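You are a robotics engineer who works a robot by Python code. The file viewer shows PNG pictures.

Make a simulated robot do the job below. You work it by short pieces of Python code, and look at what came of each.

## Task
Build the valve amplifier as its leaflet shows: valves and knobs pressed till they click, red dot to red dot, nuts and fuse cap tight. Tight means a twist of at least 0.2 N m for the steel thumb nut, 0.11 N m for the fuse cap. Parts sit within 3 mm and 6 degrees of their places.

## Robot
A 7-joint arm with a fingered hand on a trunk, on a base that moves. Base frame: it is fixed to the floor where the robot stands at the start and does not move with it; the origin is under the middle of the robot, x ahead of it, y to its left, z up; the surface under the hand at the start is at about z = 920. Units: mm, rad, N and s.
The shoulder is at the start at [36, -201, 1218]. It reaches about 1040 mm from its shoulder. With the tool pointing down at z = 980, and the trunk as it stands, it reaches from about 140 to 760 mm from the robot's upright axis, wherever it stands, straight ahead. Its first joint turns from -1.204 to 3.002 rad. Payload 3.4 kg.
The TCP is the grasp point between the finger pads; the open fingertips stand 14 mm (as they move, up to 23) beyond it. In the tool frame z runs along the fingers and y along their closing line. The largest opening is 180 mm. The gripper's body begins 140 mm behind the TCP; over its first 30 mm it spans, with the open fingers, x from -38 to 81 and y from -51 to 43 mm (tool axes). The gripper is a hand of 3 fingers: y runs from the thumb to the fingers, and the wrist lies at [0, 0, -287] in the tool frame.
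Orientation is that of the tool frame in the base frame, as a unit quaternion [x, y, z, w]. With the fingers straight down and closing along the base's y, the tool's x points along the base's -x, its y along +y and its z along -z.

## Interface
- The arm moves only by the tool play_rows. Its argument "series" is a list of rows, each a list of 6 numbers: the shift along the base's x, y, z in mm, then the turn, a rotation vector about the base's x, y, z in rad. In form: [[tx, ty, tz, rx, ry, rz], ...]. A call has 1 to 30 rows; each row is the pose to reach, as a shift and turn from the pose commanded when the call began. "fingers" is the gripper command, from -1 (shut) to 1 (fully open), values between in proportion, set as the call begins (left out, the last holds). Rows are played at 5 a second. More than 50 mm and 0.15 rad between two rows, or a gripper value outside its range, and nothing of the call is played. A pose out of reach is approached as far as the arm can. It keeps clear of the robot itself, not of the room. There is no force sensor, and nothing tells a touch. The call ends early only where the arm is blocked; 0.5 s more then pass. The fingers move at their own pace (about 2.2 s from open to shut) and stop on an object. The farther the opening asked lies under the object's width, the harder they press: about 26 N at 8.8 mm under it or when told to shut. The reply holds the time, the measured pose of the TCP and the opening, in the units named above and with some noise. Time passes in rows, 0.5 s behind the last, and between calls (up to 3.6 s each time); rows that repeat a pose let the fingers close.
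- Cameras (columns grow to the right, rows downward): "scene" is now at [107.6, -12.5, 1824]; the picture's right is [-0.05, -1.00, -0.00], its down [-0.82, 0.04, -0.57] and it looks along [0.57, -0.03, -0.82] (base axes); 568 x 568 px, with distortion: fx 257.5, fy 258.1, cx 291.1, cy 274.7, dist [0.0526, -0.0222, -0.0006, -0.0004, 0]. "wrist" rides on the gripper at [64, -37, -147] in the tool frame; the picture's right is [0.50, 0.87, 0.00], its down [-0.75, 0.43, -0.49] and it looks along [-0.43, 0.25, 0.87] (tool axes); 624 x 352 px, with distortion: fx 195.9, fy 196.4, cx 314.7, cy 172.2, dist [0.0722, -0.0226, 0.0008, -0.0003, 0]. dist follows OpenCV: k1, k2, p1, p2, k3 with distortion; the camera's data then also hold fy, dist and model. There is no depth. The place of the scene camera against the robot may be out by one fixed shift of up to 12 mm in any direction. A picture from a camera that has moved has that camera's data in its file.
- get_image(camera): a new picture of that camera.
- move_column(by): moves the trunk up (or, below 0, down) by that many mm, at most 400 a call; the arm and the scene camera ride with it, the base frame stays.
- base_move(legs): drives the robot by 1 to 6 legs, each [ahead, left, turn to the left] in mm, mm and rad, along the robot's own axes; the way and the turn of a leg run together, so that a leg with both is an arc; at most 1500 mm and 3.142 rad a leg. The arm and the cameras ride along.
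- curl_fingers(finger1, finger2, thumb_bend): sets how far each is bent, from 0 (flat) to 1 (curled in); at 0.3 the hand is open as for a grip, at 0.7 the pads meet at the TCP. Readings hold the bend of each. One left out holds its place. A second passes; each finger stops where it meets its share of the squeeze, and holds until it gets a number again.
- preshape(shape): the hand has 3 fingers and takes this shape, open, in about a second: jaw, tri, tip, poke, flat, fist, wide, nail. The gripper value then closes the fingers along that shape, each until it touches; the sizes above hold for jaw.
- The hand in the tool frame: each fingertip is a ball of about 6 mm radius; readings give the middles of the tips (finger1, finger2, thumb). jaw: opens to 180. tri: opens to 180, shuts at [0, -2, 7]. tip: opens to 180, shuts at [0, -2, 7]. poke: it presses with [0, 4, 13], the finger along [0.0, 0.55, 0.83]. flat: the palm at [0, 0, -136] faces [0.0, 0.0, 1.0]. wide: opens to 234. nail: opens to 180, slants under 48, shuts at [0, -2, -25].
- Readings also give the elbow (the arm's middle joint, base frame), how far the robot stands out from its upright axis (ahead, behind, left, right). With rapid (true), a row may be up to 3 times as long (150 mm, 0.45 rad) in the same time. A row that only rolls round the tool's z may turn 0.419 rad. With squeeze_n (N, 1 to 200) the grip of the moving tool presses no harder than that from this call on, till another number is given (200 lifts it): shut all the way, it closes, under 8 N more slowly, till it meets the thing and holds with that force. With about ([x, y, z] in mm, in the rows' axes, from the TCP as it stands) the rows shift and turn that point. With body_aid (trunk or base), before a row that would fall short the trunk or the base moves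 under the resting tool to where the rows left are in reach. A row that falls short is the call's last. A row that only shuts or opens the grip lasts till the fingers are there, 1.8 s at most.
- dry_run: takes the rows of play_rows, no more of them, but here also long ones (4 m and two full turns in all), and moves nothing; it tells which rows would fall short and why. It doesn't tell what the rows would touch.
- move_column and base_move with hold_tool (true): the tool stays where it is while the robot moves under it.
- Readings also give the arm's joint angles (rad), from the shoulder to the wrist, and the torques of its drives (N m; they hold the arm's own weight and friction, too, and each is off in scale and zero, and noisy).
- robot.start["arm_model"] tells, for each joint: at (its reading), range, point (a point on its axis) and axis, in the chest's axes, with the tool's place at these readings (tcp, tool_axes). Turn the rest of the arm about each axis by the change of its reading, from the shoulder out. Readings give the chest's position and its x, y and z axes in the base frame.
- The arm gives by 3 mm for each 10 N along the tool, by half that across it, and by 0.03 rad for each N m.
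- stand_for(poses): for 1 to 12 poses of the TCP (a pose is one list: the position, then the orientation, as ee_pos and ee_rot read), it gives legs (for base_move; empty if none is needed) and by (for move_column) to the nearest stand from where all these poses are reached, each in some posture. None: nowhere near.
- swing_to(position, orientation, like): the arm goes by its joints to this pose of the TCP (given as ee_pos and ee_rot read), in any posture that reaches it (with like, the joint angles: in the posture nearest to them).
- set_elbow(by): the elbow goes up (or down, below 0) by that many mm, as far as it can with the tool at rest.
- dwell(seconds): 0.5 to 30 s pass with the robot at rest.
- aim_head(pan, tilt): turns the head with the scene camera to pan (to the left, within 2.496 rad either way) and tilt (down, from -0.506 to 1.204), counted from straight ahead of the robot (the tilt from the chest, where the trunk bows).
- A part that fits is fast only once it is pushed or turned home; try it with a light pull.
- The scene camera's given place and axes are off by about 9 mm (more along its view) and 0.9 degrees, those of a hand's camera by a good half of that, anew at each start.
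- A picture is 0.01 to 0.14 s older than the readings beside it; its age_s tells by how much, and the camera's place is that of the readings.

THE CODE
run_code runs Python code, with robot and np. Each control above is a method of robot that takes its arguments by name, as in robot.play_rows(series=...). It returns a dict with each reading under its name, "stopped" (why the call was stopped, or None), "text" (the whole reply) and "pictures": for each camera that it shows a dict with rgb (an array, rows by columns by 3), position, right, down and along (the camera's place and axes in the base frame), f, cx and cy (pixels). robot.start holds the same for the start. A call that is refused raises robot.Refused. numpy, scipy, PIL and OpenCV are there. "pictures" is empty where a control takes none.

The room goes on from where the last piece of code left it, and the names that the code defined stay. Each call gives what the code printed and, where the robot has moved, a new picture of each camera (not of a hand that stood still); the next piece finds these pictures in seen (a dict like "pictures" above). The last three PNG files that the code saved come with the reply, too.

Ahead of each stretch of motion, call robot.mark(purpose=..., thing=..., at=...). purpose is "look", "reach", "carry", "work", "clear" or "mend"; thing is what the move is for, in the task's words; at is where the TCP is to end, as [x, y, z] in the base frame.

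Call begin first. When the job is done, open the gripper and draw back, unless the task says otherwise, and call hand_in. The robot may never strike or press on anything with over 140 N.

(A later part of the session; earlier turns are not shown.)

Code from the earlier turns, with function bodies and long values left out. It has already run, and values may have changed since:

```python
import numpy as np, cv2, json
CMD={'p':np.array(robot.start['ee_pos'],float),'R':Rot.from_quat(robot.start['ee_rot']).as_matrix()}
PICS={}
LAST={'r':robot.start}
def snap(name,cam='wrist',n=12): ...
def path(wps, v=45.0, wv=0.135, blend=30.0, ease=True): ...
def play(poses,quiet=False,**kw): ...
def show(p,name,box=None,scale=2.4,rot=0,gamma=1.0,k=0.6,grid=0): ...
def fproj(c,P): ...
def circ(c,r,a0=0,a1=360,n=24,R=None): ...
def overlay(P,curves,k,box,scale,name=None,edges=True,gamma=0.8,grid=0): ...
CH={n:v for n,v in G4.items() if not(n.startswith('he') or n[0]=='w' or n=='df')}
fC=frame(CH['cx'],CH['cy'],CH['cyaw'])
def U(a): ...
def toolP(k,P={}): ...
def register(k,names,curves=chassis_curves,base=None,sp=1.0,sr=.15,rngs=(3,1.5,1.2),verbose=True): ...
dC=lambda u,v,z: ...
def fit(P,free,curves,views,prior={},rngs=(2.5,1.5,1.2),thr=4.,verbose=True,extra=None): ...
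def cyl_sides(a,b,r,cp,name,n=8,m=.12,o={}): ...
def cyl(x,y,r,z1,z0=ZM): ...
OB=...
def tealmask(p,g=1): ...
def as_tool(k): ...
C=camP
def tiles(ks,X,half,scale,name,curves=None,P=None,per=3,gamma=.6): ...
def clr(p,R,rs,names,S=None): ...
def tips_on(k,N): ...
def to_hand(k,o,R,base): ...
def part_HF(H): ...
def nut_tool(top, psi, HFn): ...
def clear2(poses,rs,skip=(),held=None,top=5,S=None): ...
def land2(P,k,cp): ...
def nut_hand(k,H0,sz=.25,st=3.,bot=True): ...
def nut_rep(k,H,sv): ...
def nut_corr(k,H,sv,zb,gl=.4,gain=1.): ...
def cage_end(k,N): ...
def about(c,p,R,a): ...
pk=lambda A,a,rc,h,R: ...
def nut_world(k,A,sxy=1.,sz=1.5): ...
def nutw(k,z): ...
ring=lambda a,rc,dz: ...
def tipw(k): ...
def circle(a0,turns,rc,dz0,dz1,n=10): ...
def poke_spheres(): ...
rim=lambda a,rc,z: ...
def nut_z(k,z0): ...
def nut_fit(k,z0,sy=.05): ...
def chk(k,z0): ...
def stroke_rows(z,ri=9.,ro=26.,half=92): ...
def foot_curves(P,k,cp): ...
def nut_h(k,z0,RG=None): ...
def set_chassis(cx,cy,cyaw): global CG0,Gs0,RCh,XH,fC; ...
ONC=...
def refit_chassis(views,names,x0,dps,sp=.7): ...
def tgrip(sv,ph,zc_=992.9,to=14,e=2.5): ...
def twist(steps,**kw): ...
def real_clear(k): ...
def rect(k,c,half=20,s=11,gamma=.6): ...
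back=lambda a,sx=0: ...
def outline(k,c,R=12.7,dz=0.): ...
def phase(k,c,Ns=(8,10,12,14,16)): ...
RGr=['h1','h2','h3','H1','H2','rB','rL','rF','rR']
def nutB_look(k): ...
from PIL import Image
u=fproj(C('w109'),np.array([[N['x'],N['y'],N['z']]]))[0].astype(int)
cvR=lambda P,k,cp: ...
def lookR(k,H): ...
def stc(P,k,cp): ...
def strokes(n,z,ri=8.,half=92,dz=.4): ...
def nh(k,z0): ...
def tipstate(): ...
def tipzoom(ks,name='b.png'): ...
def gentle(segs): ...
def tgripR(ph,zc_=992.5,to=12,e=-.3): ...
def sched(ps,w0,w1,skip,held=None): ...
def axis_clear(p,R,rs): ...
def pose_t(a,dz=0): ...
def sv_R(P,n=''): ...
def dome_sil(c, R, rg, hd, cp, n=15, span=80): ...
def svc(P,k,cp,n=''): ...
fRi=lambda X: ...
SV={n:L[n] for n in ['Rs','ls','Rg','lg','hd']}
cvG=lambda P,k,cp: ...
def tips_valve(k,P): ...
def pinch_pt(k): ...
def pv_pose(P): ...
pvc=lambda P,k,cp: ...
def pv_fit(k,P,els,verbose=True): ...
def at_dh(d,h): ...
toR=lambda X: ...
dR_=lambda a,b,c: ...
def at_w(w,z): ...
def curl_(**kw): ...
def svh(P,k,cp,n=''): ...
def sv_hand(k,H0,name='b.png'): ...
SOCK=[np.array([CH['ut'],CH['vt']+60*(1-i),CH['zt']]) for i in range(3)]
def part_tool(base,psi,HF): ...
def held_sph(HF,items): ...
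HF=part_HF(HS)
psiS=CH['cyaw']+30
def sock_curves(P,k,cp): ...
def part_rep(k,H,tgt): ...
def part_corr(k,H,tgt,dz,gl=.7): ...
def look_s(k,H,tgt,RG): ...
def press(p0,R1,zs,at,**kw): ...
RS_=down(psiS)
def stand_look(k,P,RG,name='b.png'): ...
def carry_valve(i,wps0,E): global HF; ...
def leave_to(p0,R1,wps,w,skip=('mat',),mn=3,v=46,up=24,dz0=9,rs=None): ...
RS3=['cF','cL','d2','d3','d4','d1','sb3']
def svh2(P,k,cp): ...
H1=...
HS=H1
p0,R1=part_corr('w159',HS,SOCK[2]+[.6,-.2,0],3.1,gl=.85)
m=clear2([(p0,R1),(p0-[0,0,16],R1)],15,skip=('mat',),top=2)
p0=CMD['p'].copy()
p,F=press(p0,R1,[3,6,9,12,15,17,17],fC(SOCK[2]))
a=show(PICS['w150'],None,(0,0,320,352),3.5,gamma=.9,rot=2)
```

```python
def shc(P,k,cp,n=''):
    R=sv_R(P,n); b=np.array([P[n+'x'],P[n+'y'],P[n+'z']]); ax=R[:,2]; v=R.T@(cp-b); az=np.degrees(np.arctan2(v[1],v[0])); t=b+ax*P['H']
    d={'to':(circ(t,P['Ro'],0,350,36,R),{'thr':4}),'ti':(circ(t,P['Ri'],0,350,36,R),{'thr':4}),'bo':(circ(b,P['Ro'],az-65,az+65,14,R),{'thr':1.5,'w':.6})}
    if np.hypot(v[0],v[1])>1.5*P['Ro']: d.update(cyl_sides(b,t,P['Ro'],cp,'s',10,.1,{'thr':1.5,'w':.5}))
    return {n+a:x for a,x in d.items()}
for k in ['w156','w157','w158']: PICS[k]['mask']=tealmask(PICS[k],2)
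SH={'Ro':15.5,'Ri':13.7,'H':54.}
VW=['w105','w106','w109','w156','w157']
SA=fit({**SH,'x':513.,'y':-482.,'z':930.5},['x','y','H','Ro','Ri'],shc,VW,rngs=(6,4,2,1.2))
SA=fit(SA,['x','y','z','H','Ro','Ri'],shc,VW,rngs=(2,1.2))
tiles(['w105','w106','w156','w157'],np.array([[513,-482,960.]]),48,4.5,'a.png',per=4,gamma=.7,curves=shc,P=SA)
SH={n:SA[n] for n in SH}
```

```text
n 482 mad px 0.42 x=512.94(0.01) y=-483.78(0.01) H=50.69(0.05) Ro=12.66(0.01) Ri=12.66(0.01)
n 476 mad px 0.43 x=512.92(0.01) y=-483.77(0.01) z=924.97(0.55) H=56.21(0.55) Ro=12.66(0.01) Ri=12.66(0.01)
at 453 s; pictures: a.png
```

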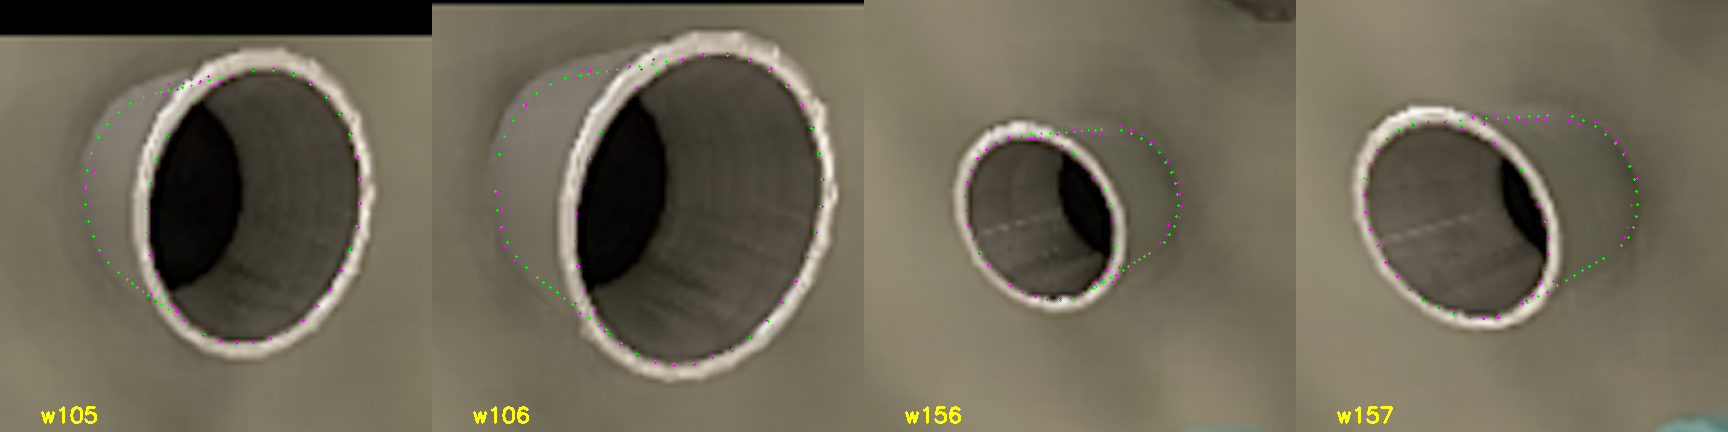

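```python
def shc(P,k,cp,n=''):
    R=sv_R(P,n); b=np.array([P[n+'x'],P[n+'y'],P[n+'z']]); ax=R[:,2]; v=R.T@(cp-b); az=np.degrees(np.arctan2(v[1],v[0])); t=b+ax*P['H']
    d={'to':(circ(t,P['Ro'],0,350,36,R),{'thr':4,'pol':-PO}),'ti':(circ(t,P['Ri'],0,350,36,R),{'thr':4,'pol':PO}),'bo':(circ(b,P['Ro'],az-65,az+65,14,R),{'thr':1.5,'w':.6})}
    if np.hypot(v[0],v[1])>1.5*P['Ro']: d.update(cyl_sides(b,t,P['Ro'],cp,'s',10,.1,{'thr':1.5,'w':.5}))
    return {n+a:x for a,x in d.items()}
for PO in (1,-1):
    q=fit({**SA,'z':930.5,'H':50.7,'Ro':14.3},['x','y','z','H','Ro','Ri'],shc,VW,rngs=(2,1.5,1.2))
```

```text
n 510 mad px 0.33 x=512.94(0.01) y=-483.80(0.01) z=928.81(0.44) H=52.24(0.45) Ro=14.18(0.01) Ri=12.67(0.01)
n 310 mad px 0.45 x=512.96(0.02) y=-483.73(0.02) z=927.50(0.50) H=53.54(0.51) Ro=14.02(0.03) Ri=14.11(0.02)
at 453 s; pictures: none, as the robot has not moved
```

```python
PO=1; SH={'Ro':14.18,'Ri':12.67,'H':50.6}; SA={**SH,'x':512.94,'y':-483.8,'z':930.5}
SC=fit({**SH,'x':319.,'y':-310.,'z':930.5},['x','y'],shc,['w156','w157','w158'],rngs=(8,5,3,1.5))
tiles(['w156','w157','w105'],np.array([[319,-310,960.]]),60,4,'a.png',per=3,gamma=.7,curves=shc,P=SC)
snap('s162',cam='scene'); PICS['s162']['dp']=PICS['s95']['dp'].copy(); 
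for k in ['s110','s125','s132']: PICS[k]['dp']=PICS['s95']['dp'].copy()
def knc(P,k,cp,n=''):
    R=sv_R(P,n); t=np.array([P[n+'x'],P[n+'y'],P[n+'z']]); v=R.T@(cp-t); az=np.degrees(np.arctan2(v[1],v[0])); ax=R[:,2]
    d={'far':(circ(t,P['Rk'],az+100,az+260,20,R),{'thr':2.5}),'bo':(circ(t-ax*P['hk'],P['Rk2'],az-70,az+70,18,R),{'thr':2.5})}
    return {n+a:x for a,x in d.items()}
KN={'Rk':14.,'Rk2':14.,'hk':17.}
KA={**KN,'x':459.,'y':-501.5,'z':947.5}; KB={**KN,'x':379.,'y':-439.5,'z':947.5}; KC={**KN,'x':313.,'y':-401.5,'z':947.5}
tl=[]
for K in (KA,KB,KC):
    for k in ('w105','w156','w157'):
        uu=fproj(C(k),np.array([[K['x'],K['y'],940]]))[0].astype(int); tl.append(overlay(K,knc,k,(uu[0]-40,uu[1]-40,uu[0]+40,uu[1]+40),5,None,gamma=.55,edges=False))
Image.fromarray(np.vstack([np.hstack(tl[i:i+3]) for i in (0,3,6)])).save('b.png')
tiles(['w128','w131','w135','w139','w142','w159'],fC([-72,-93,990])[None],70,3.6,'c.png',gamma=.8)
```

```text
n 271 mad px 0.32 x=317.66(0.03) y=-310.42(0.03)
at 453 s; pictures: a.png, b.png, c.png
```

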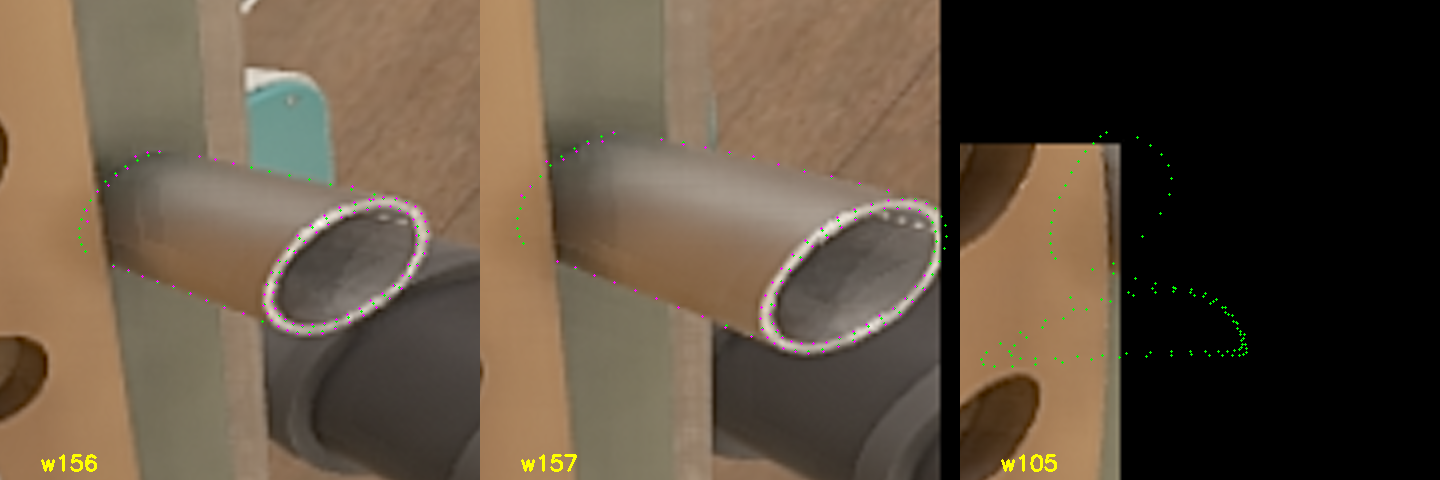

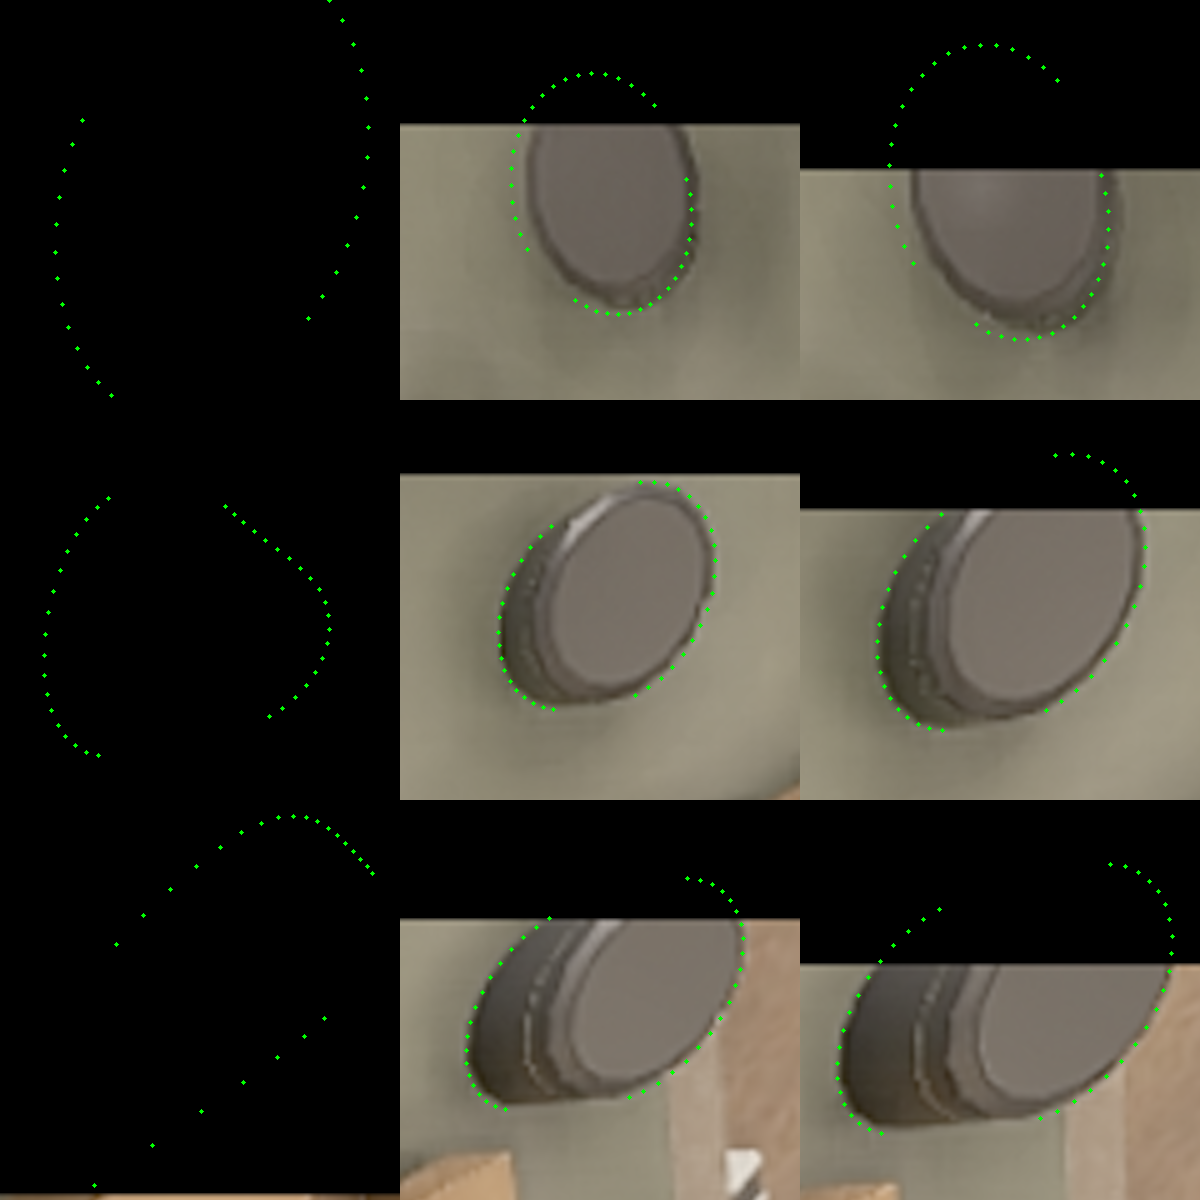

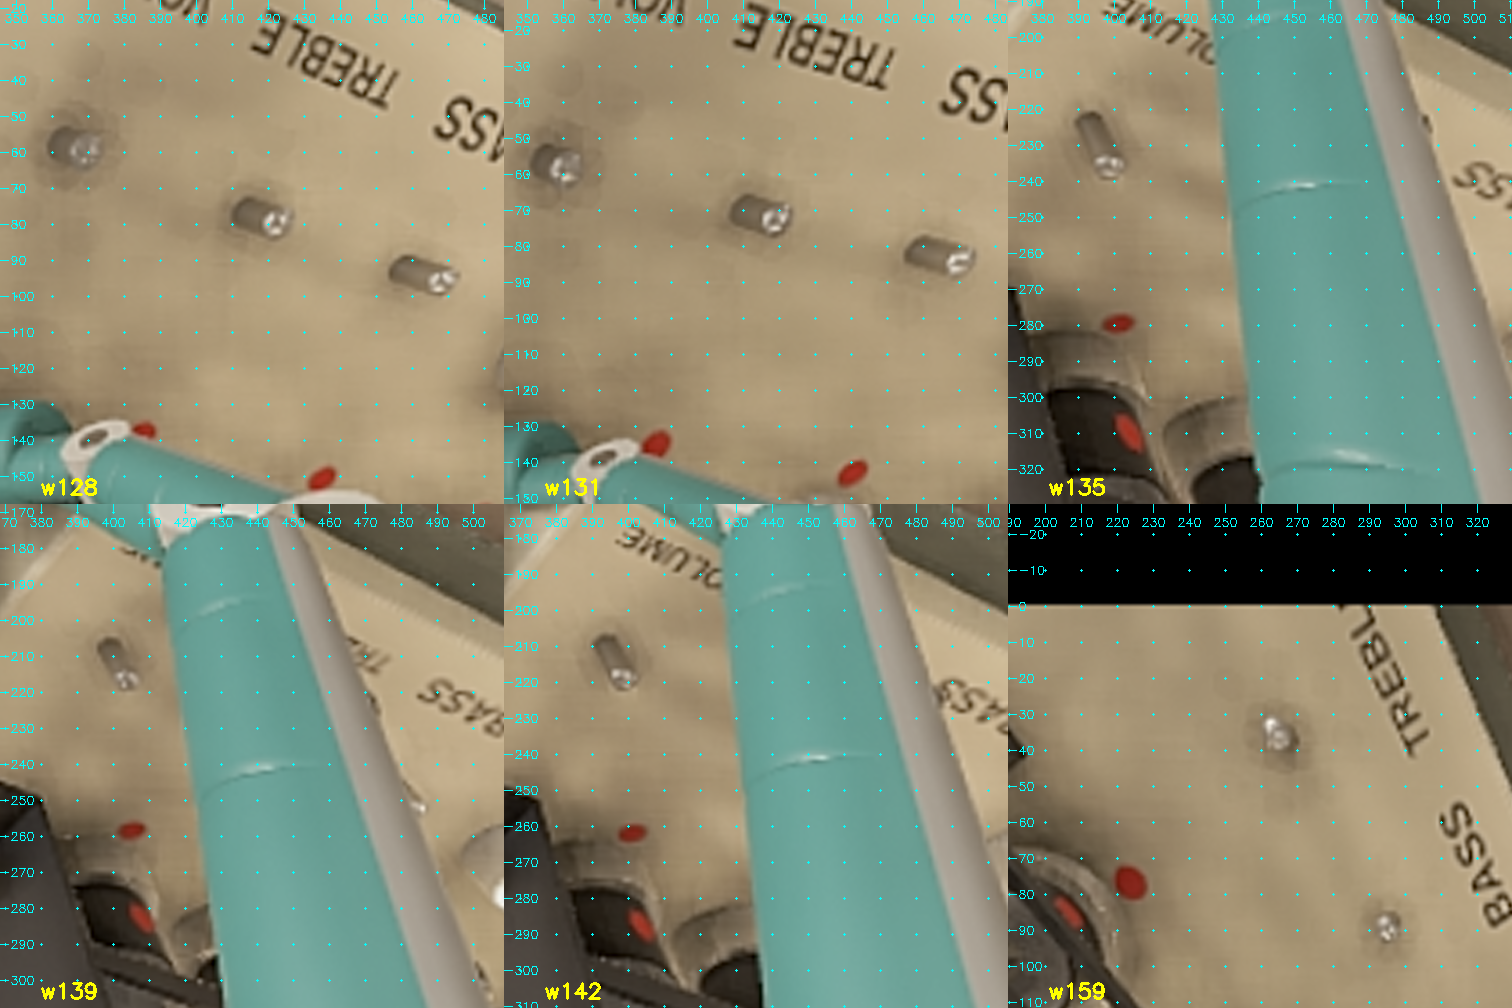

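```python
ONC['sv3']=(SOCK[2][0],SOCK[2][1],10.7,1036.5); OB['sv3']=cyl(*fC(SOCK[2])[:2],10.7,1036.5)
OB['shieldA']=cyl(SA['x'],SA['y'],14.3,981.2); OB['shieldC']=cyl(SC['x'],SC['y'],14.3,981.2)
GO=np.array([0,1.,0])
tS=np.array([SA['x'],SA['y'],930.5+40+7])-RS_@GO
robot.mark(purpose='reach',thing='shield',at=list(map(float,tS)))
r=leave_to(p0,R1,[(fC([-86,-45,1062]),RS_),(fC([-84,-185,1055]),RS_),(tS+[-25,45,52],RS_),(tS+[1,-1,22],RS_)],40,mn=2)
def sh_look(k,P,RG,name='b.png'):
    snap(k); PICS[k]['mask']=tealmask(PICS[k],1); register(k,RG,curves=cvG,sp=1.5,sr=.15,rngs=(3,2,1.2))
    P=fit({**P,**SH},['x','y'],shc,[k],rngs=(5,2,1.2)); Pt=toolP(k)[0]; tips_valve(k,P); print('part-tcp',np.array([P['x'],P['y']])-Pt[:2],'want',(CMD['R']@GO)[:2],'true-cmd',Pt-CMD['p'])
    tiles([k],np.array([[P['x'],P['y'],965]]),34,10,name,curves=shc,P=P,gamma=.7,per=1); return P
SA=sh_look('w163',SA,RGr)
```

```text
16
clear [('sv3', (3.7, 0)), ('shieldA', (9.2, 15)), ('cage', (10.7, 0)), ('sv2', (18.4, 0)), ('ssock3', (31.5, 0))]
t 457.9 stop None tcp [ 515.94 -486.13  999.56] dp [ 1.56 -0.43  0.06] drot [-0.04 -0.28  0.02] w 40.2 bend [0.61, 0.61, 0.61]
   tips [[21.7, 13.7, 6.8], [-22.6, 13.6, 6.7], [-0.5, -25.9, 7.3]] q [2.147, 1.25, -2.157, 1.051, -1.396, 1.571, 0.871] tau [16.0, -11.18, 9.58, -1.31, 0.8, -0.11, -0.07] roll [2.094, -3.84]
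n 76 mad px 0.18 w163_0=-1.21(0.25) w163_1=1.21(0.41) w163_2=-0.51(0.68) w163_3=0.01(0.08) w163_4=-0.02(0.12) w163_5=-0.00(0.06)
n 101 mad px 0.35 x=512.82(0.05) y=-483.51(0.05)
tips in valve frame (x,y,axial) [[-23.6, 1.3, 61.6], [16.3, 20.7, 61.9], [13.8, -24.5, 61.3]] r [23.61 26.35 28.07] z [992.11 992.41 991.83]
part-tcp [-1.91  1.41] want [-0.44  0.9 ] true-cmd [ 0.35  0.78 -0.45]
at 458 s; pictures: scene, wrist, b.png
```

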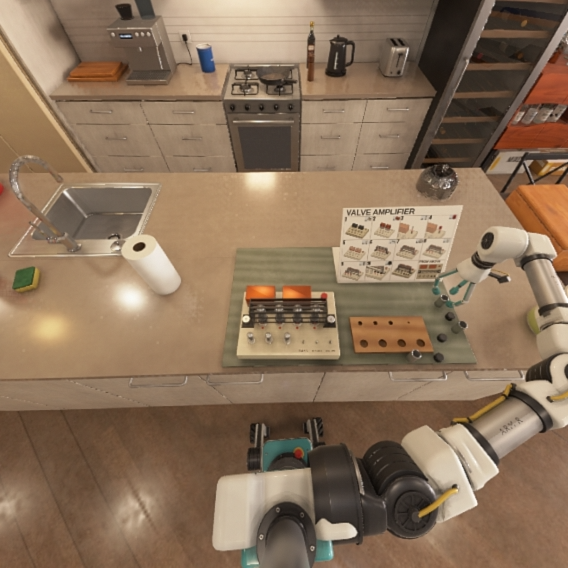

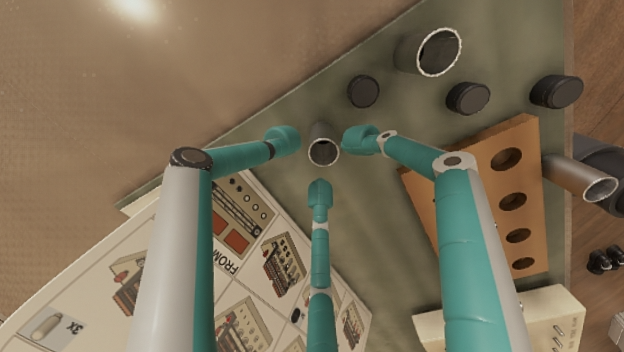

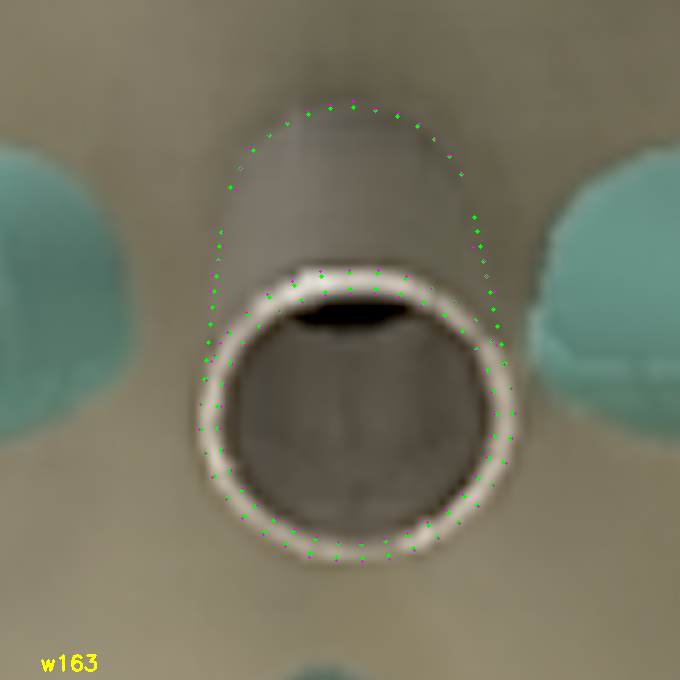

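```python
def down_and_check(P,k,RG,E):
    tS=np.array([P['x'],P['y'],930.5+40+7])-RS_@GO; p1=tS-E
    r=play([(p1+[0,0,16],RS_),(p1+[0,0,8],RS_),(p1+[0,0,2],RS_),(p1,RS_),(p1,RS_)]); P=sh_look(k,P,RG)
    return P,np.array([P['x'],P['y']])-toolP(k)[0][:2]-(RS_@GO)[:2]
def sh_hand(k,H0,name='b.png',sz=.3):
    kt=as_tool(k); PICS[kt]['mask']=tealmask(PICS[k],1)
    H=fit(H0,['x','y','z','rx','ry'],shc,[kt],{'z':(H0['z'],sz),'rx':(H0['rx'],3),'ry':(H0['ry'],3)},rngs=(3,2,1.2))
    if name: overlay(H,shc,kt,(u[0]-32,u[1]-42,u[0]+28,u[1]+26),11,name,gamma=.6)
    return H
def grip_shield(P,k,RG,d):
    p1=CMD['p']+[*(d*.7),0]; pre=[(p1,RS_)] if np.hypot(*d)>1.2 else []
    if pre: play(pre*2,quiet=True)
    r=play([(p1,RS_)]*5,fingers=-1,squeeze_n=15)
    snap(k); PICS[k]['mask']=tealmask(PICS[k],1); register(k,RG,curves=cvG,sp=1.5,sr=.15,rngs=(3,2,1.2))
    return sh_hand(k,to_hand(k,[P['x'],P['y'],930.5],np.eye(3),SH),'c.png')
SA,d=down_and_check(SA,'w164',RGr,np.array([.2,.8,-.3])); print(d); assert np.hypot(*d)<3
HSH=grip_shield(SA,'w165',RGr,d)
```

```text
t 459.2 stop None tcp [ 512.98 -484.47  977.2 ] dp [-0.08  0.74 -0.6 ] drot [-0.03 -0.19 -0.07] w 40.2 bend [0.61, 0.61, 0.61]
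   tips [[21.7, 13.7, 6.8], [-22.6, 13.6, 6.7], [-0.5, -25.9, 7.3]] q [2.11, 1.265, -2.157, 1.07, -1.395, 1.531, 0.878] tau [15.42, -10.54, 9.59, -1.04, 0.69, -0.26, -0.08] roll [2.094, -3.84]
n 76 mad px 0.17 w164_0=-0.51(0.22) w164_1=0.02(0.45) w164_2=0.08(0.64) w164_3=0.03(0.07) w164_4=-0.06(0.11) w164_5=0.09(0.05)
n 102 mad px 0.31 x=512.74(0.05) y=-483.40(0.05)
tips in valve frame (x,y,axial) [[-25.8, 1.7, 39.9], [14.1, 21.1, 40.1], [11.6, -24.1, 39.5]] r [25.81 25.37 26.74] z [970.37 970.65 970.03]
part-tcp [0.27 1.05] want [-0.44  0.9 ] true-cmd [-0.59  0.76 -0.52]
[0.71 0.15]
t 461.1 stop None tcp [ 513.69 -483.12  977.91] dp [0.14 1.98 0.11] drot [-0.09 -0.28  0.07] w 24.4 bend [0.65, 0.65, 0.65]
   tips [[15.8, 8.6, 7.0], [-16.5, 8.8, 7.2], [-0.5, -15.8, 5.9]] q [2.11, 1.264, -2.157, 1.072, -1.395, 1.531, 0.88] tau [16.02, -10.67, 9.36, -1.04, 0.82, -0.13, -0.08] roll [2.094, -3.84]
n 73 mad px 0.19 w165_0=-0.80(0.24) w165_1=-0.80(0.45) w165_2=-0.66(0.66) w165_3=0.10(0.07) w165_4=-0.01(0.11) w165_5=0.00(0.05)
n 77 mad px 0.24 x=0.51(0.25) y=0.53(0.28) z=-46.44(0.23) rx=-3.27(0.32) ry=0.46(0.28)
at 461 s; pictures: scene, wrist, b.png, c.png
```

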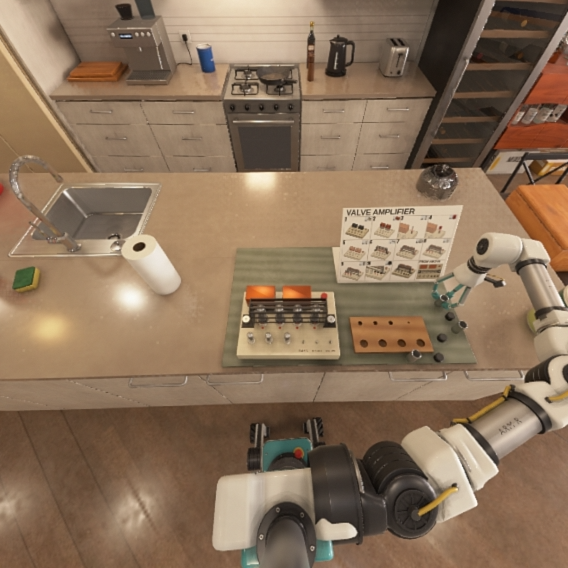

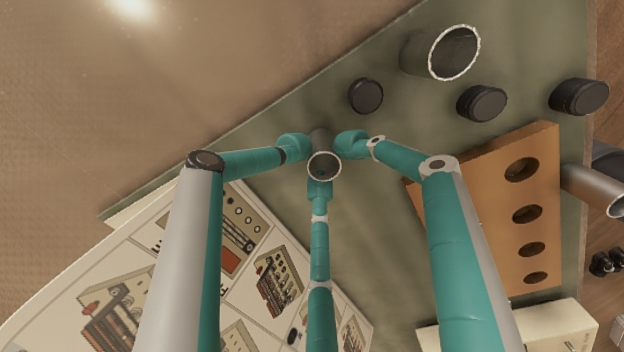

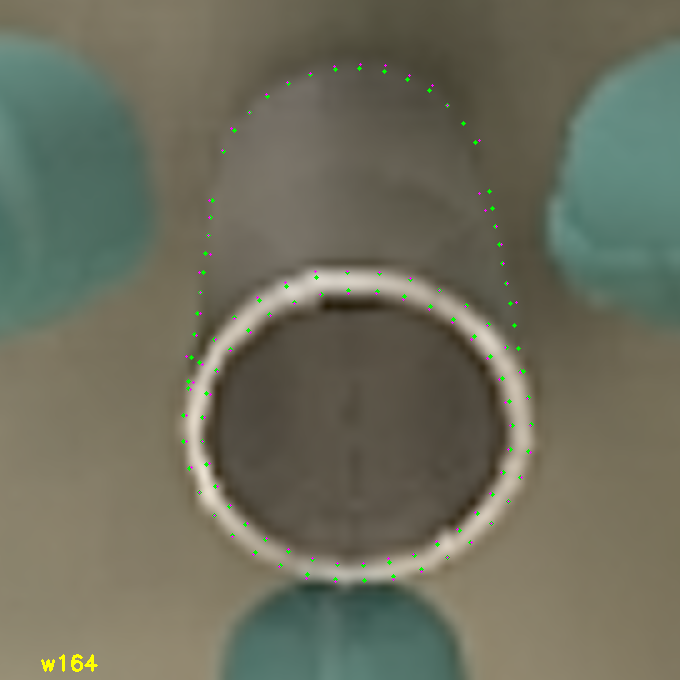

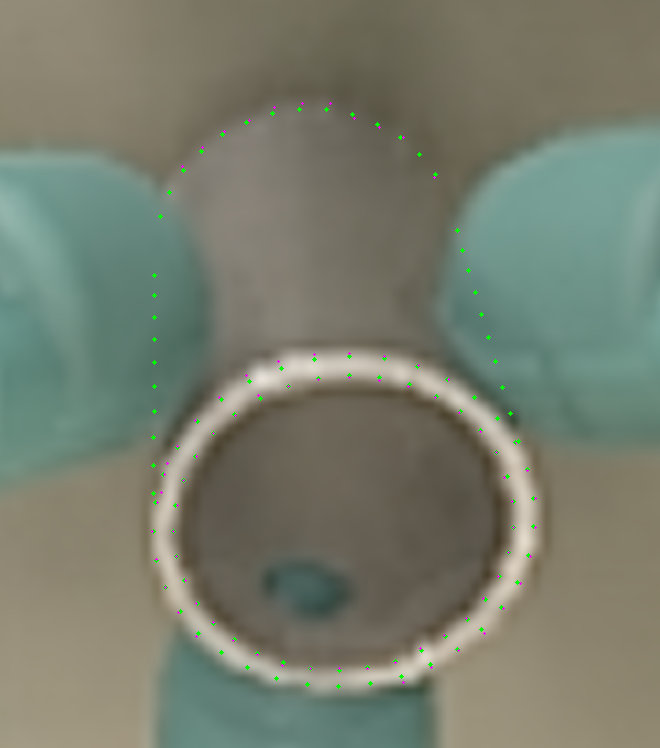

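```python
OB.pop('shieldA',None)
SHS=[(h,14.3) for h in (14.3,25,36.3)]
def ring_sph(HF,hs,R_=13.4,r_=1.,n=12): return np.array([[*(HF[0]+HF[1]@(U(a)*R_+[0,0,h])),r_] for h in hs for a in range(0,360,360//n)])
def carry_shield(i,wps0,E):
    global HF
    HF=part_HF(HSH); pH,RH=part_tool(fC([SOCK[i][0]+.5,SOCK[i][1],1041]),psiS,HF)
    wps=wps0(RH)+[(fC([-84,SOCK[i][1]-35,1099]),RH),(pH-E+[0,0,5],RH)]
    ps=path(wps,v=45,blend=22)+[(pH-E+[0,0,2],RH),(pH-E,RH),(pH-E,RH)]; print(len(ps))
    m=clear2(ps[1:],17,skip=('mat',),held=ring_sph(HF,(1,15,30)),top=5); assert m>2.5
    robot.mark(purpose='carry',thing='shield',at=list(map(float,pH-[0,0,61])))
    return play([(CMD['p']+[0,0,6],CMD['R'])]+ps)
r=carry_shield(0,lambda RH:[(CMD['p']+[-3,3,40],CMD['R']),(fC([-50,-330,1075]),RH),(fC([-88,-170,1100]),RH)],np.array([-.8,1.8,.9])); rfree=r
def look_sh(k,H,i,RG,refit=True):
    snap(k); PICS[k]['mask']=tealmask(PICS[k],2); register(k,RG,curves=sock_curves,sp=2,sr=.15,rngs=(3,2,1.2))
    if refit: H=sh_hand(k,H,None)
    part_rep(k,H,np.array([SOCK[i][0],SOCK[i][1],980.]))
    a=overlay(H,shc,as_tool(k),(u[0]-36,u[1]-70,u[0]+30,u[1]+26),8,None,gamma=.8)
    Pv={**SV,**dict(zip('xyz',fC([SOCK[i][0],SOCK[i][1],980.])))}
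    b=overlay(Pv,lambda P,k,cp:{**{n:v for n,v in sock_curves(CH,k,cp).items() if n in('so%d'%(i+1),'sb%d'%(i+1))},**{n:v for n,v in svc(P,k,cp).items() if n[:2] in('gs','do')}},k,(u[0]-36,u[1]-70,u[0]+30,u[1]+26),8,None,gamma=.8,edges=False)
    Image.fromarray(np.hstack([a,b])).save('b.png'); return H
RH1=['cF','cL','d1','d2','d3','sb1','sb2','sb3']
HSH=look_sh('w166',HSH,0,RH1)
overlay(CH,register.cf,'w166',(150,0,450,250),4,'a.png')
```

```text
22
clear [('sv1', (3.6, 19)), ('cage', (15.0, 20)), ('sv2', (15.0, 16)), ('sv3', (16.5, 14)), ('knobA', (27.0, 0))]
t 466.6 stop None tcp [ 399.58  220.83 1086.85] dp [0.22 0.75 0.43] drot [ 0.05 -0.05  0.  ] w 24.5 bend [0.65, 0.65, 0.65]
   tips [[16.4, 8.7, 7.0], [-15.2, 9.7, 7.4], [-0.5, -15.8, 5.9]] q [2.211, 0.272, -1.899, 1.719, -0.99, 1.316, 2.405] tau [20.01, 1.77, 9.11, -3.79, 0.8, -0.26, -0.07] roll [1.222, -5.585]
n 76 mad px 0.60 w166_0=1.23(0.30) w166_1=0.21(0.29) w166_2=-1.28(0.37) w166_3=0.01(0.13) w166_4=-0.07(0.15) w166_5=-0.15(0.08)
n 79 mad px 0.24 x=0.75(0.22) y=0.76(0.26) z=-46.09(0.23) rx=-2.92(0.29) ry=-0.51(0.25)
w166 base-target [ 3.01 -0.34 59.61] lean [-0.79 -0.84] true-cmd [ 1.45  0.95 -0.85]
at 467 s; pictures: scene, wrist, b.png, a.png
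```

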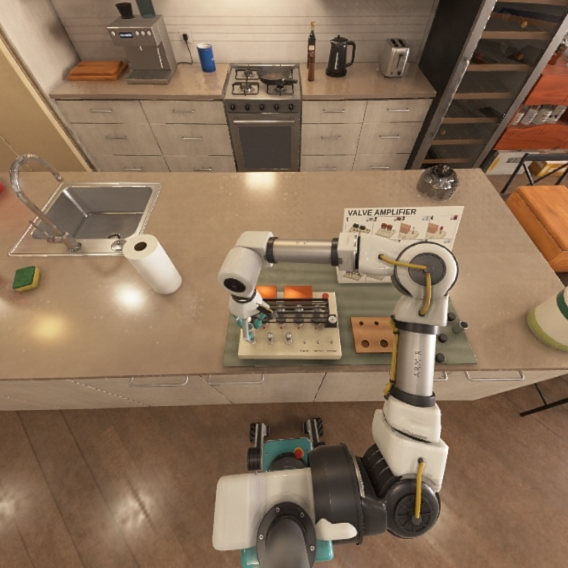

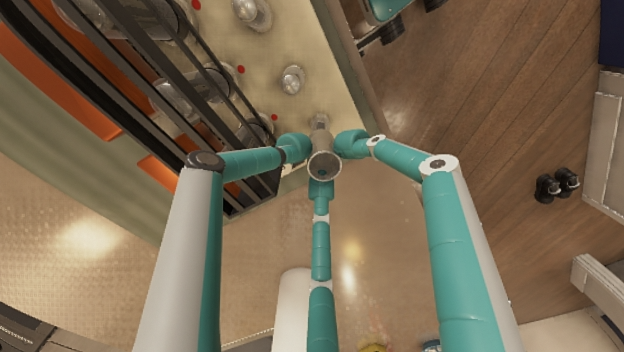

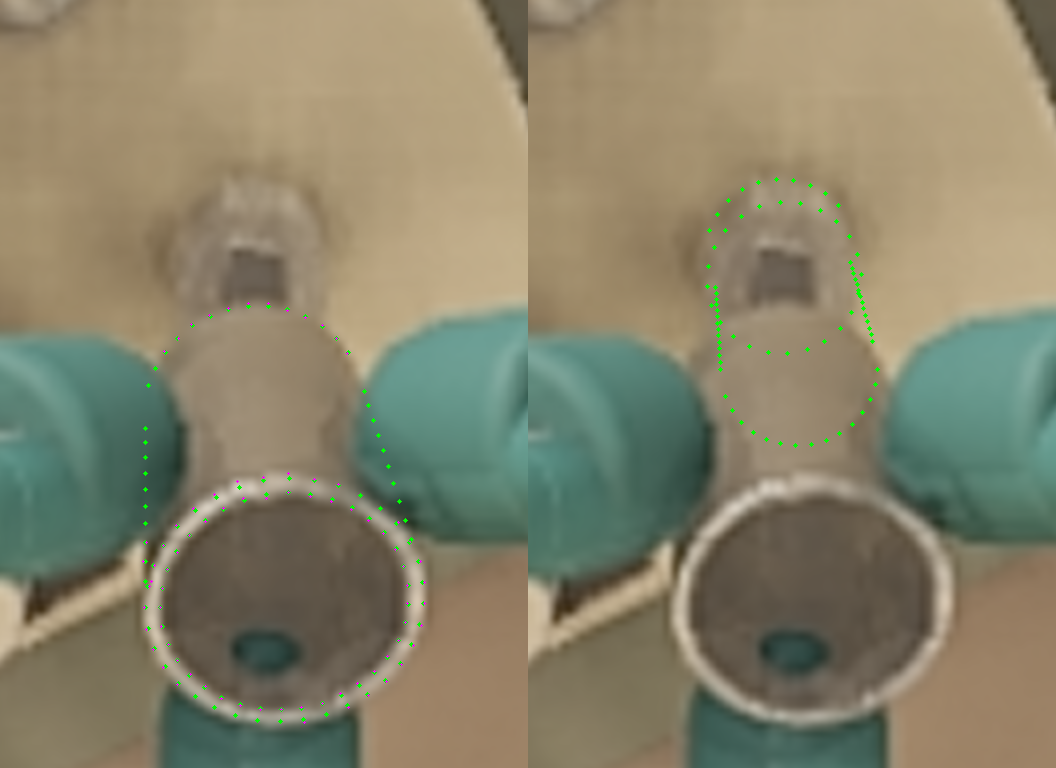

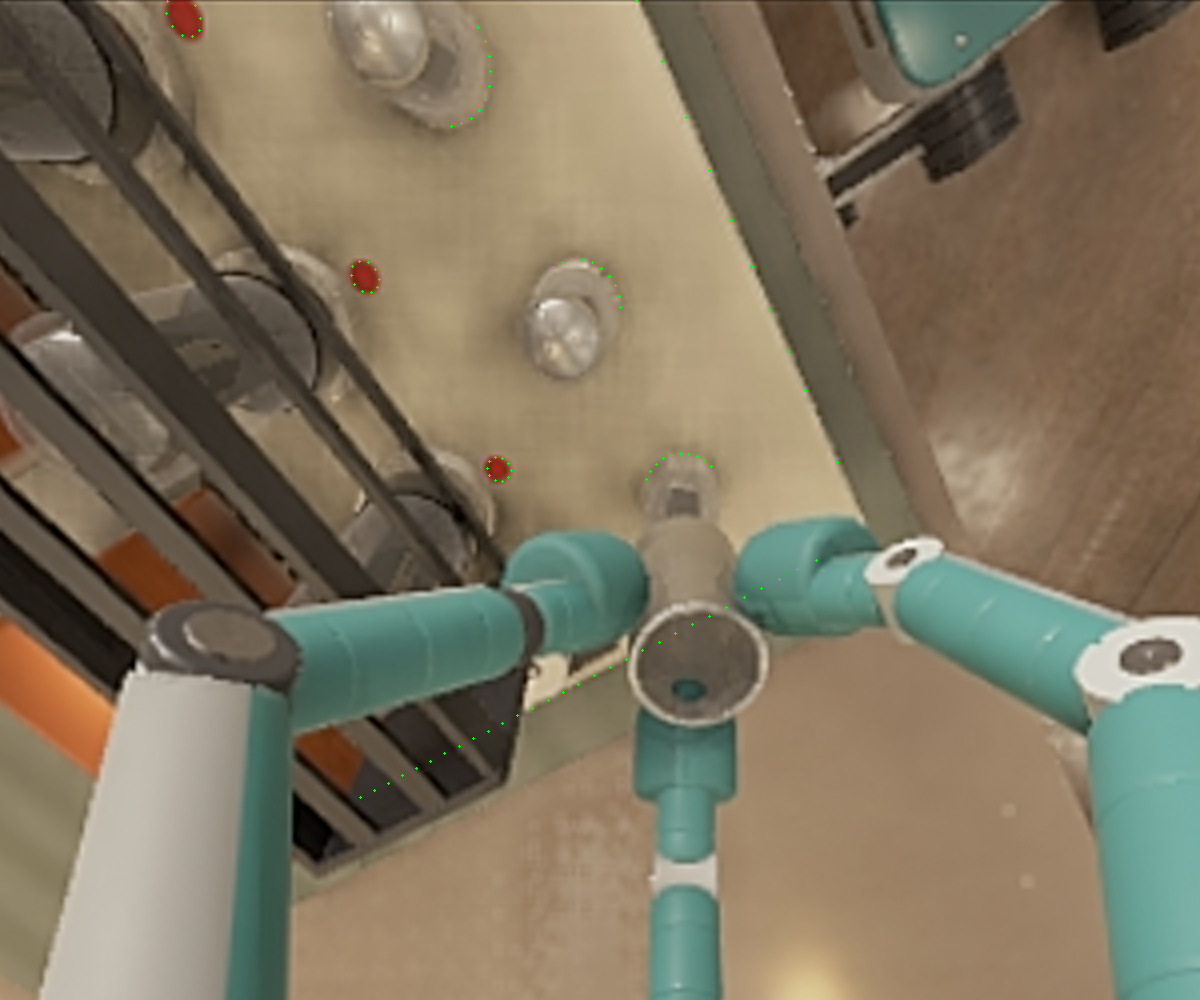

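```python
def sh_target(i): return np.array([SOCK[i][0]+.7,SOCK[i][1]-.1,980.])
p0,R1=part_corr('w166',HSH,sh_target(0),59.6,gl=.7)
p,F=press(p0,R1,[0,1.5,5,10,15],fC([*SOCK[0][:2],1030]))
assert abs(F[2])<4
p,F=press(p0,R1,[22,30,37,42,44,44],fC([*SOCK[0][:2],1010]))
HSH=look_sh('w167',HSH,0,RH1)
```

```text
w166 base-target [ 2.31 -0.24 59.61] lean [-0.79 -0.84] true-cmd [ 1.45  0.95 -0.85]
cmd -15.0 tcp [ 397.58  222.86 1071.78] dp [0.03 1.94 0.34] F [ 0.43 -0.47 -0.27] tips [[15.2, 9.6, 7.0], [-15.2, 9.7, 7.4], [-0.5, -15.8, 5.9]]
cmd -44.0 tcp [ 397.83  223.11 1042.79] dp [0.27 2.19 0.35] F [-0.07  0.18 -0.47] tips [[15.2, 9.6, 7.0], [-15.2, 9.7, 7.4], [-0.1, -14.9, 7.1]]
n 67 mad px 0.53 w167_0=1.11(0.19) w167_1=0.01(0.18) w167_2=-1.47(0.28) w167_3=0.12(0.13) w167_4=-0.08(0.14) w167_5=0.13(0.07)
n 78 mad px 0.25 x=0.39(0.26) y=0.77(0.29) z=-45.80(0.23) rx=-2.16(0.33) ry=0.05(0.28)
w167 base-target [ 0.18  1.13 15.64] lean [ 0.7  -0.85] true-cmd [ 1.39  2.2  -1.11]
at 470 s; pictures: scene, wrist, b.png
```

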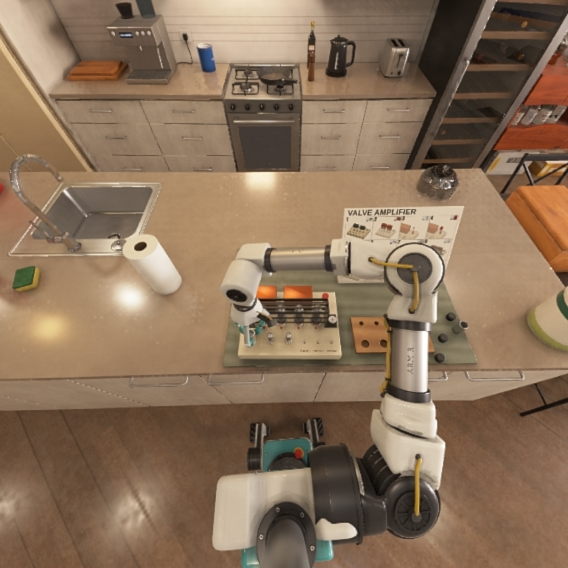

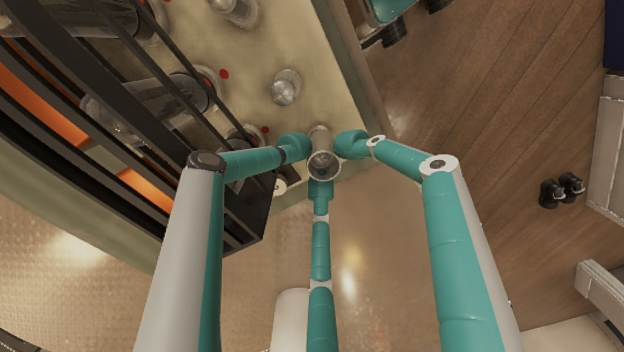

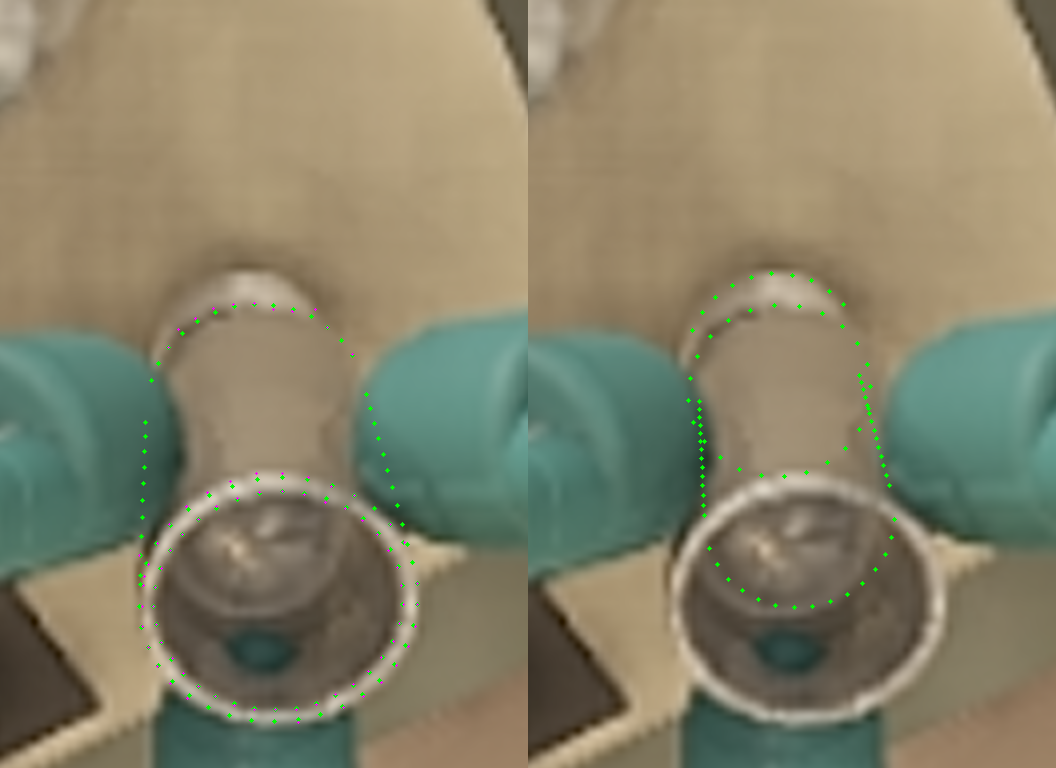

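```python
p0=CMD['p']+dC(.5,-1.2,0); R1=CMD['R']
p,F=press(p0,R1,[0,2,4.5,7,8,8],fC(SOCK[0]))
if F[2]<3.5: p,F=press(p0,R1,[11,14,16.5,17.5,17.5],fC(SOCK[0]))
HSH=look_sh('w168',HSH,0,RH1[:5]+['sb2','sb3'])
```

```text
cmd -8.0 tcp [ 395.3   222.94 1038.49] dp [-2.67  3.25  4.05] F [-0.3   0.78  5.92] tips [[14.6, 9.4, 6.4], [-15.2, 9.7, 7.4], [-0.1, -14.9, 7.1]]
n 62 mad px 0.73 w168_0=2.66(0.19) w168_1=-0.97(0.18) w168_2=-1.94(0.28) w168_3=0.14(0.13) w168_4=-0.04(0.14) w168_5=0.01(0.09)
n 77 mad px 0.23 x=0.91(0.24) y=1.16(0.26) z=-45.57(0.23) rx=-2.31(0.30) ry=-0.57(0.27)
w168 base-target [-0.44  0.62 11.12] lean [ 0.08 -1.19] true-cmd [-0.01  2.28  2.11]
at 471 s; pictures: scene, wrist, b.png
```

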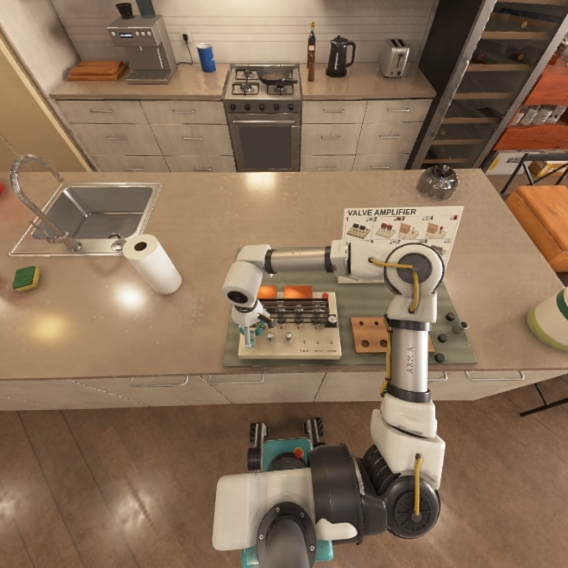

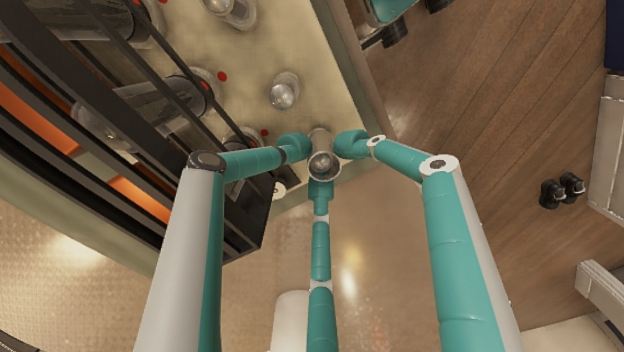

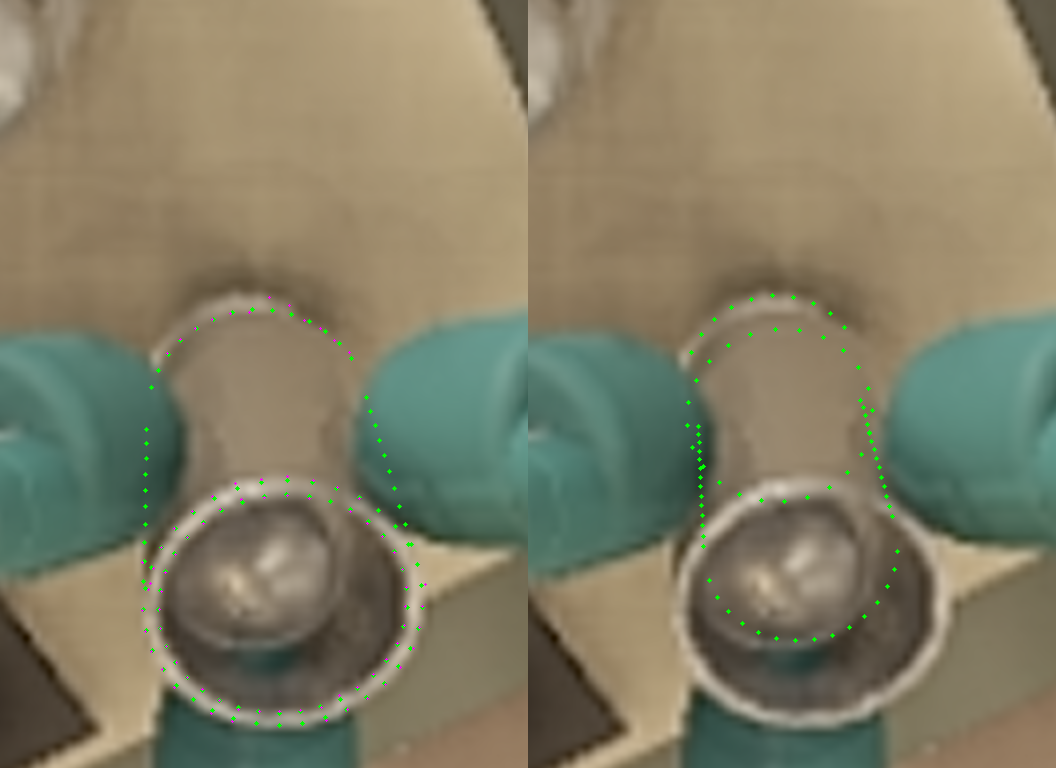

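```python
p0=CMD['p']+dC(1.5,-1.0,0); R1=CMD['R']
ps=[(CMD['p']+[0,0,3],R1),(p0+[0,0,3.5],R1),(p0+[0,0,3],R1)]; play(ps,quiet=True)
p,F=press(p0,R1,[-1,1,1],fC(SOCK[0]))
if F[2]<3.5: p,F=press(p0,R1,[4,7,9,9.5,9.5],fC(SOCK[0]))
HSH=look_sh('w169',HSH,0,RH1[:5]+['sb2','sb3'])
```

```text
cmd -1.0 tcp [ 397.93  219.64 1037.73] dp [-1.47  1.05  4.29] F [ 0.31 -1.64  7.08] tips [[14.9, 9.3, 7.1], [-14.9, 9.1, 6.4], [-0.1, -14.9, 7.1]]
n 63 mad px 0.54 w169_0=1.26(0.18) w169_1=-0.15(0.18) w169_2=-1.88(0.26) w169_3=0.16(0.13) w169_4=-0.06(0.14) w169_5=0.08(0.09)
n 79 mad px 0.26 x=0.82(0.25) y=2.26(0.33) z=-45.51(0.23) rx=-0.36(0.37) ry=-0.43(0.27)
w169 base-target [ 0.38 -0.83 10.55] lean [ 1.11 -2.83] true-cmd [-0.21  0.91  2.4 ]
at 473 s; pictures: scene, wrist, b.png
```

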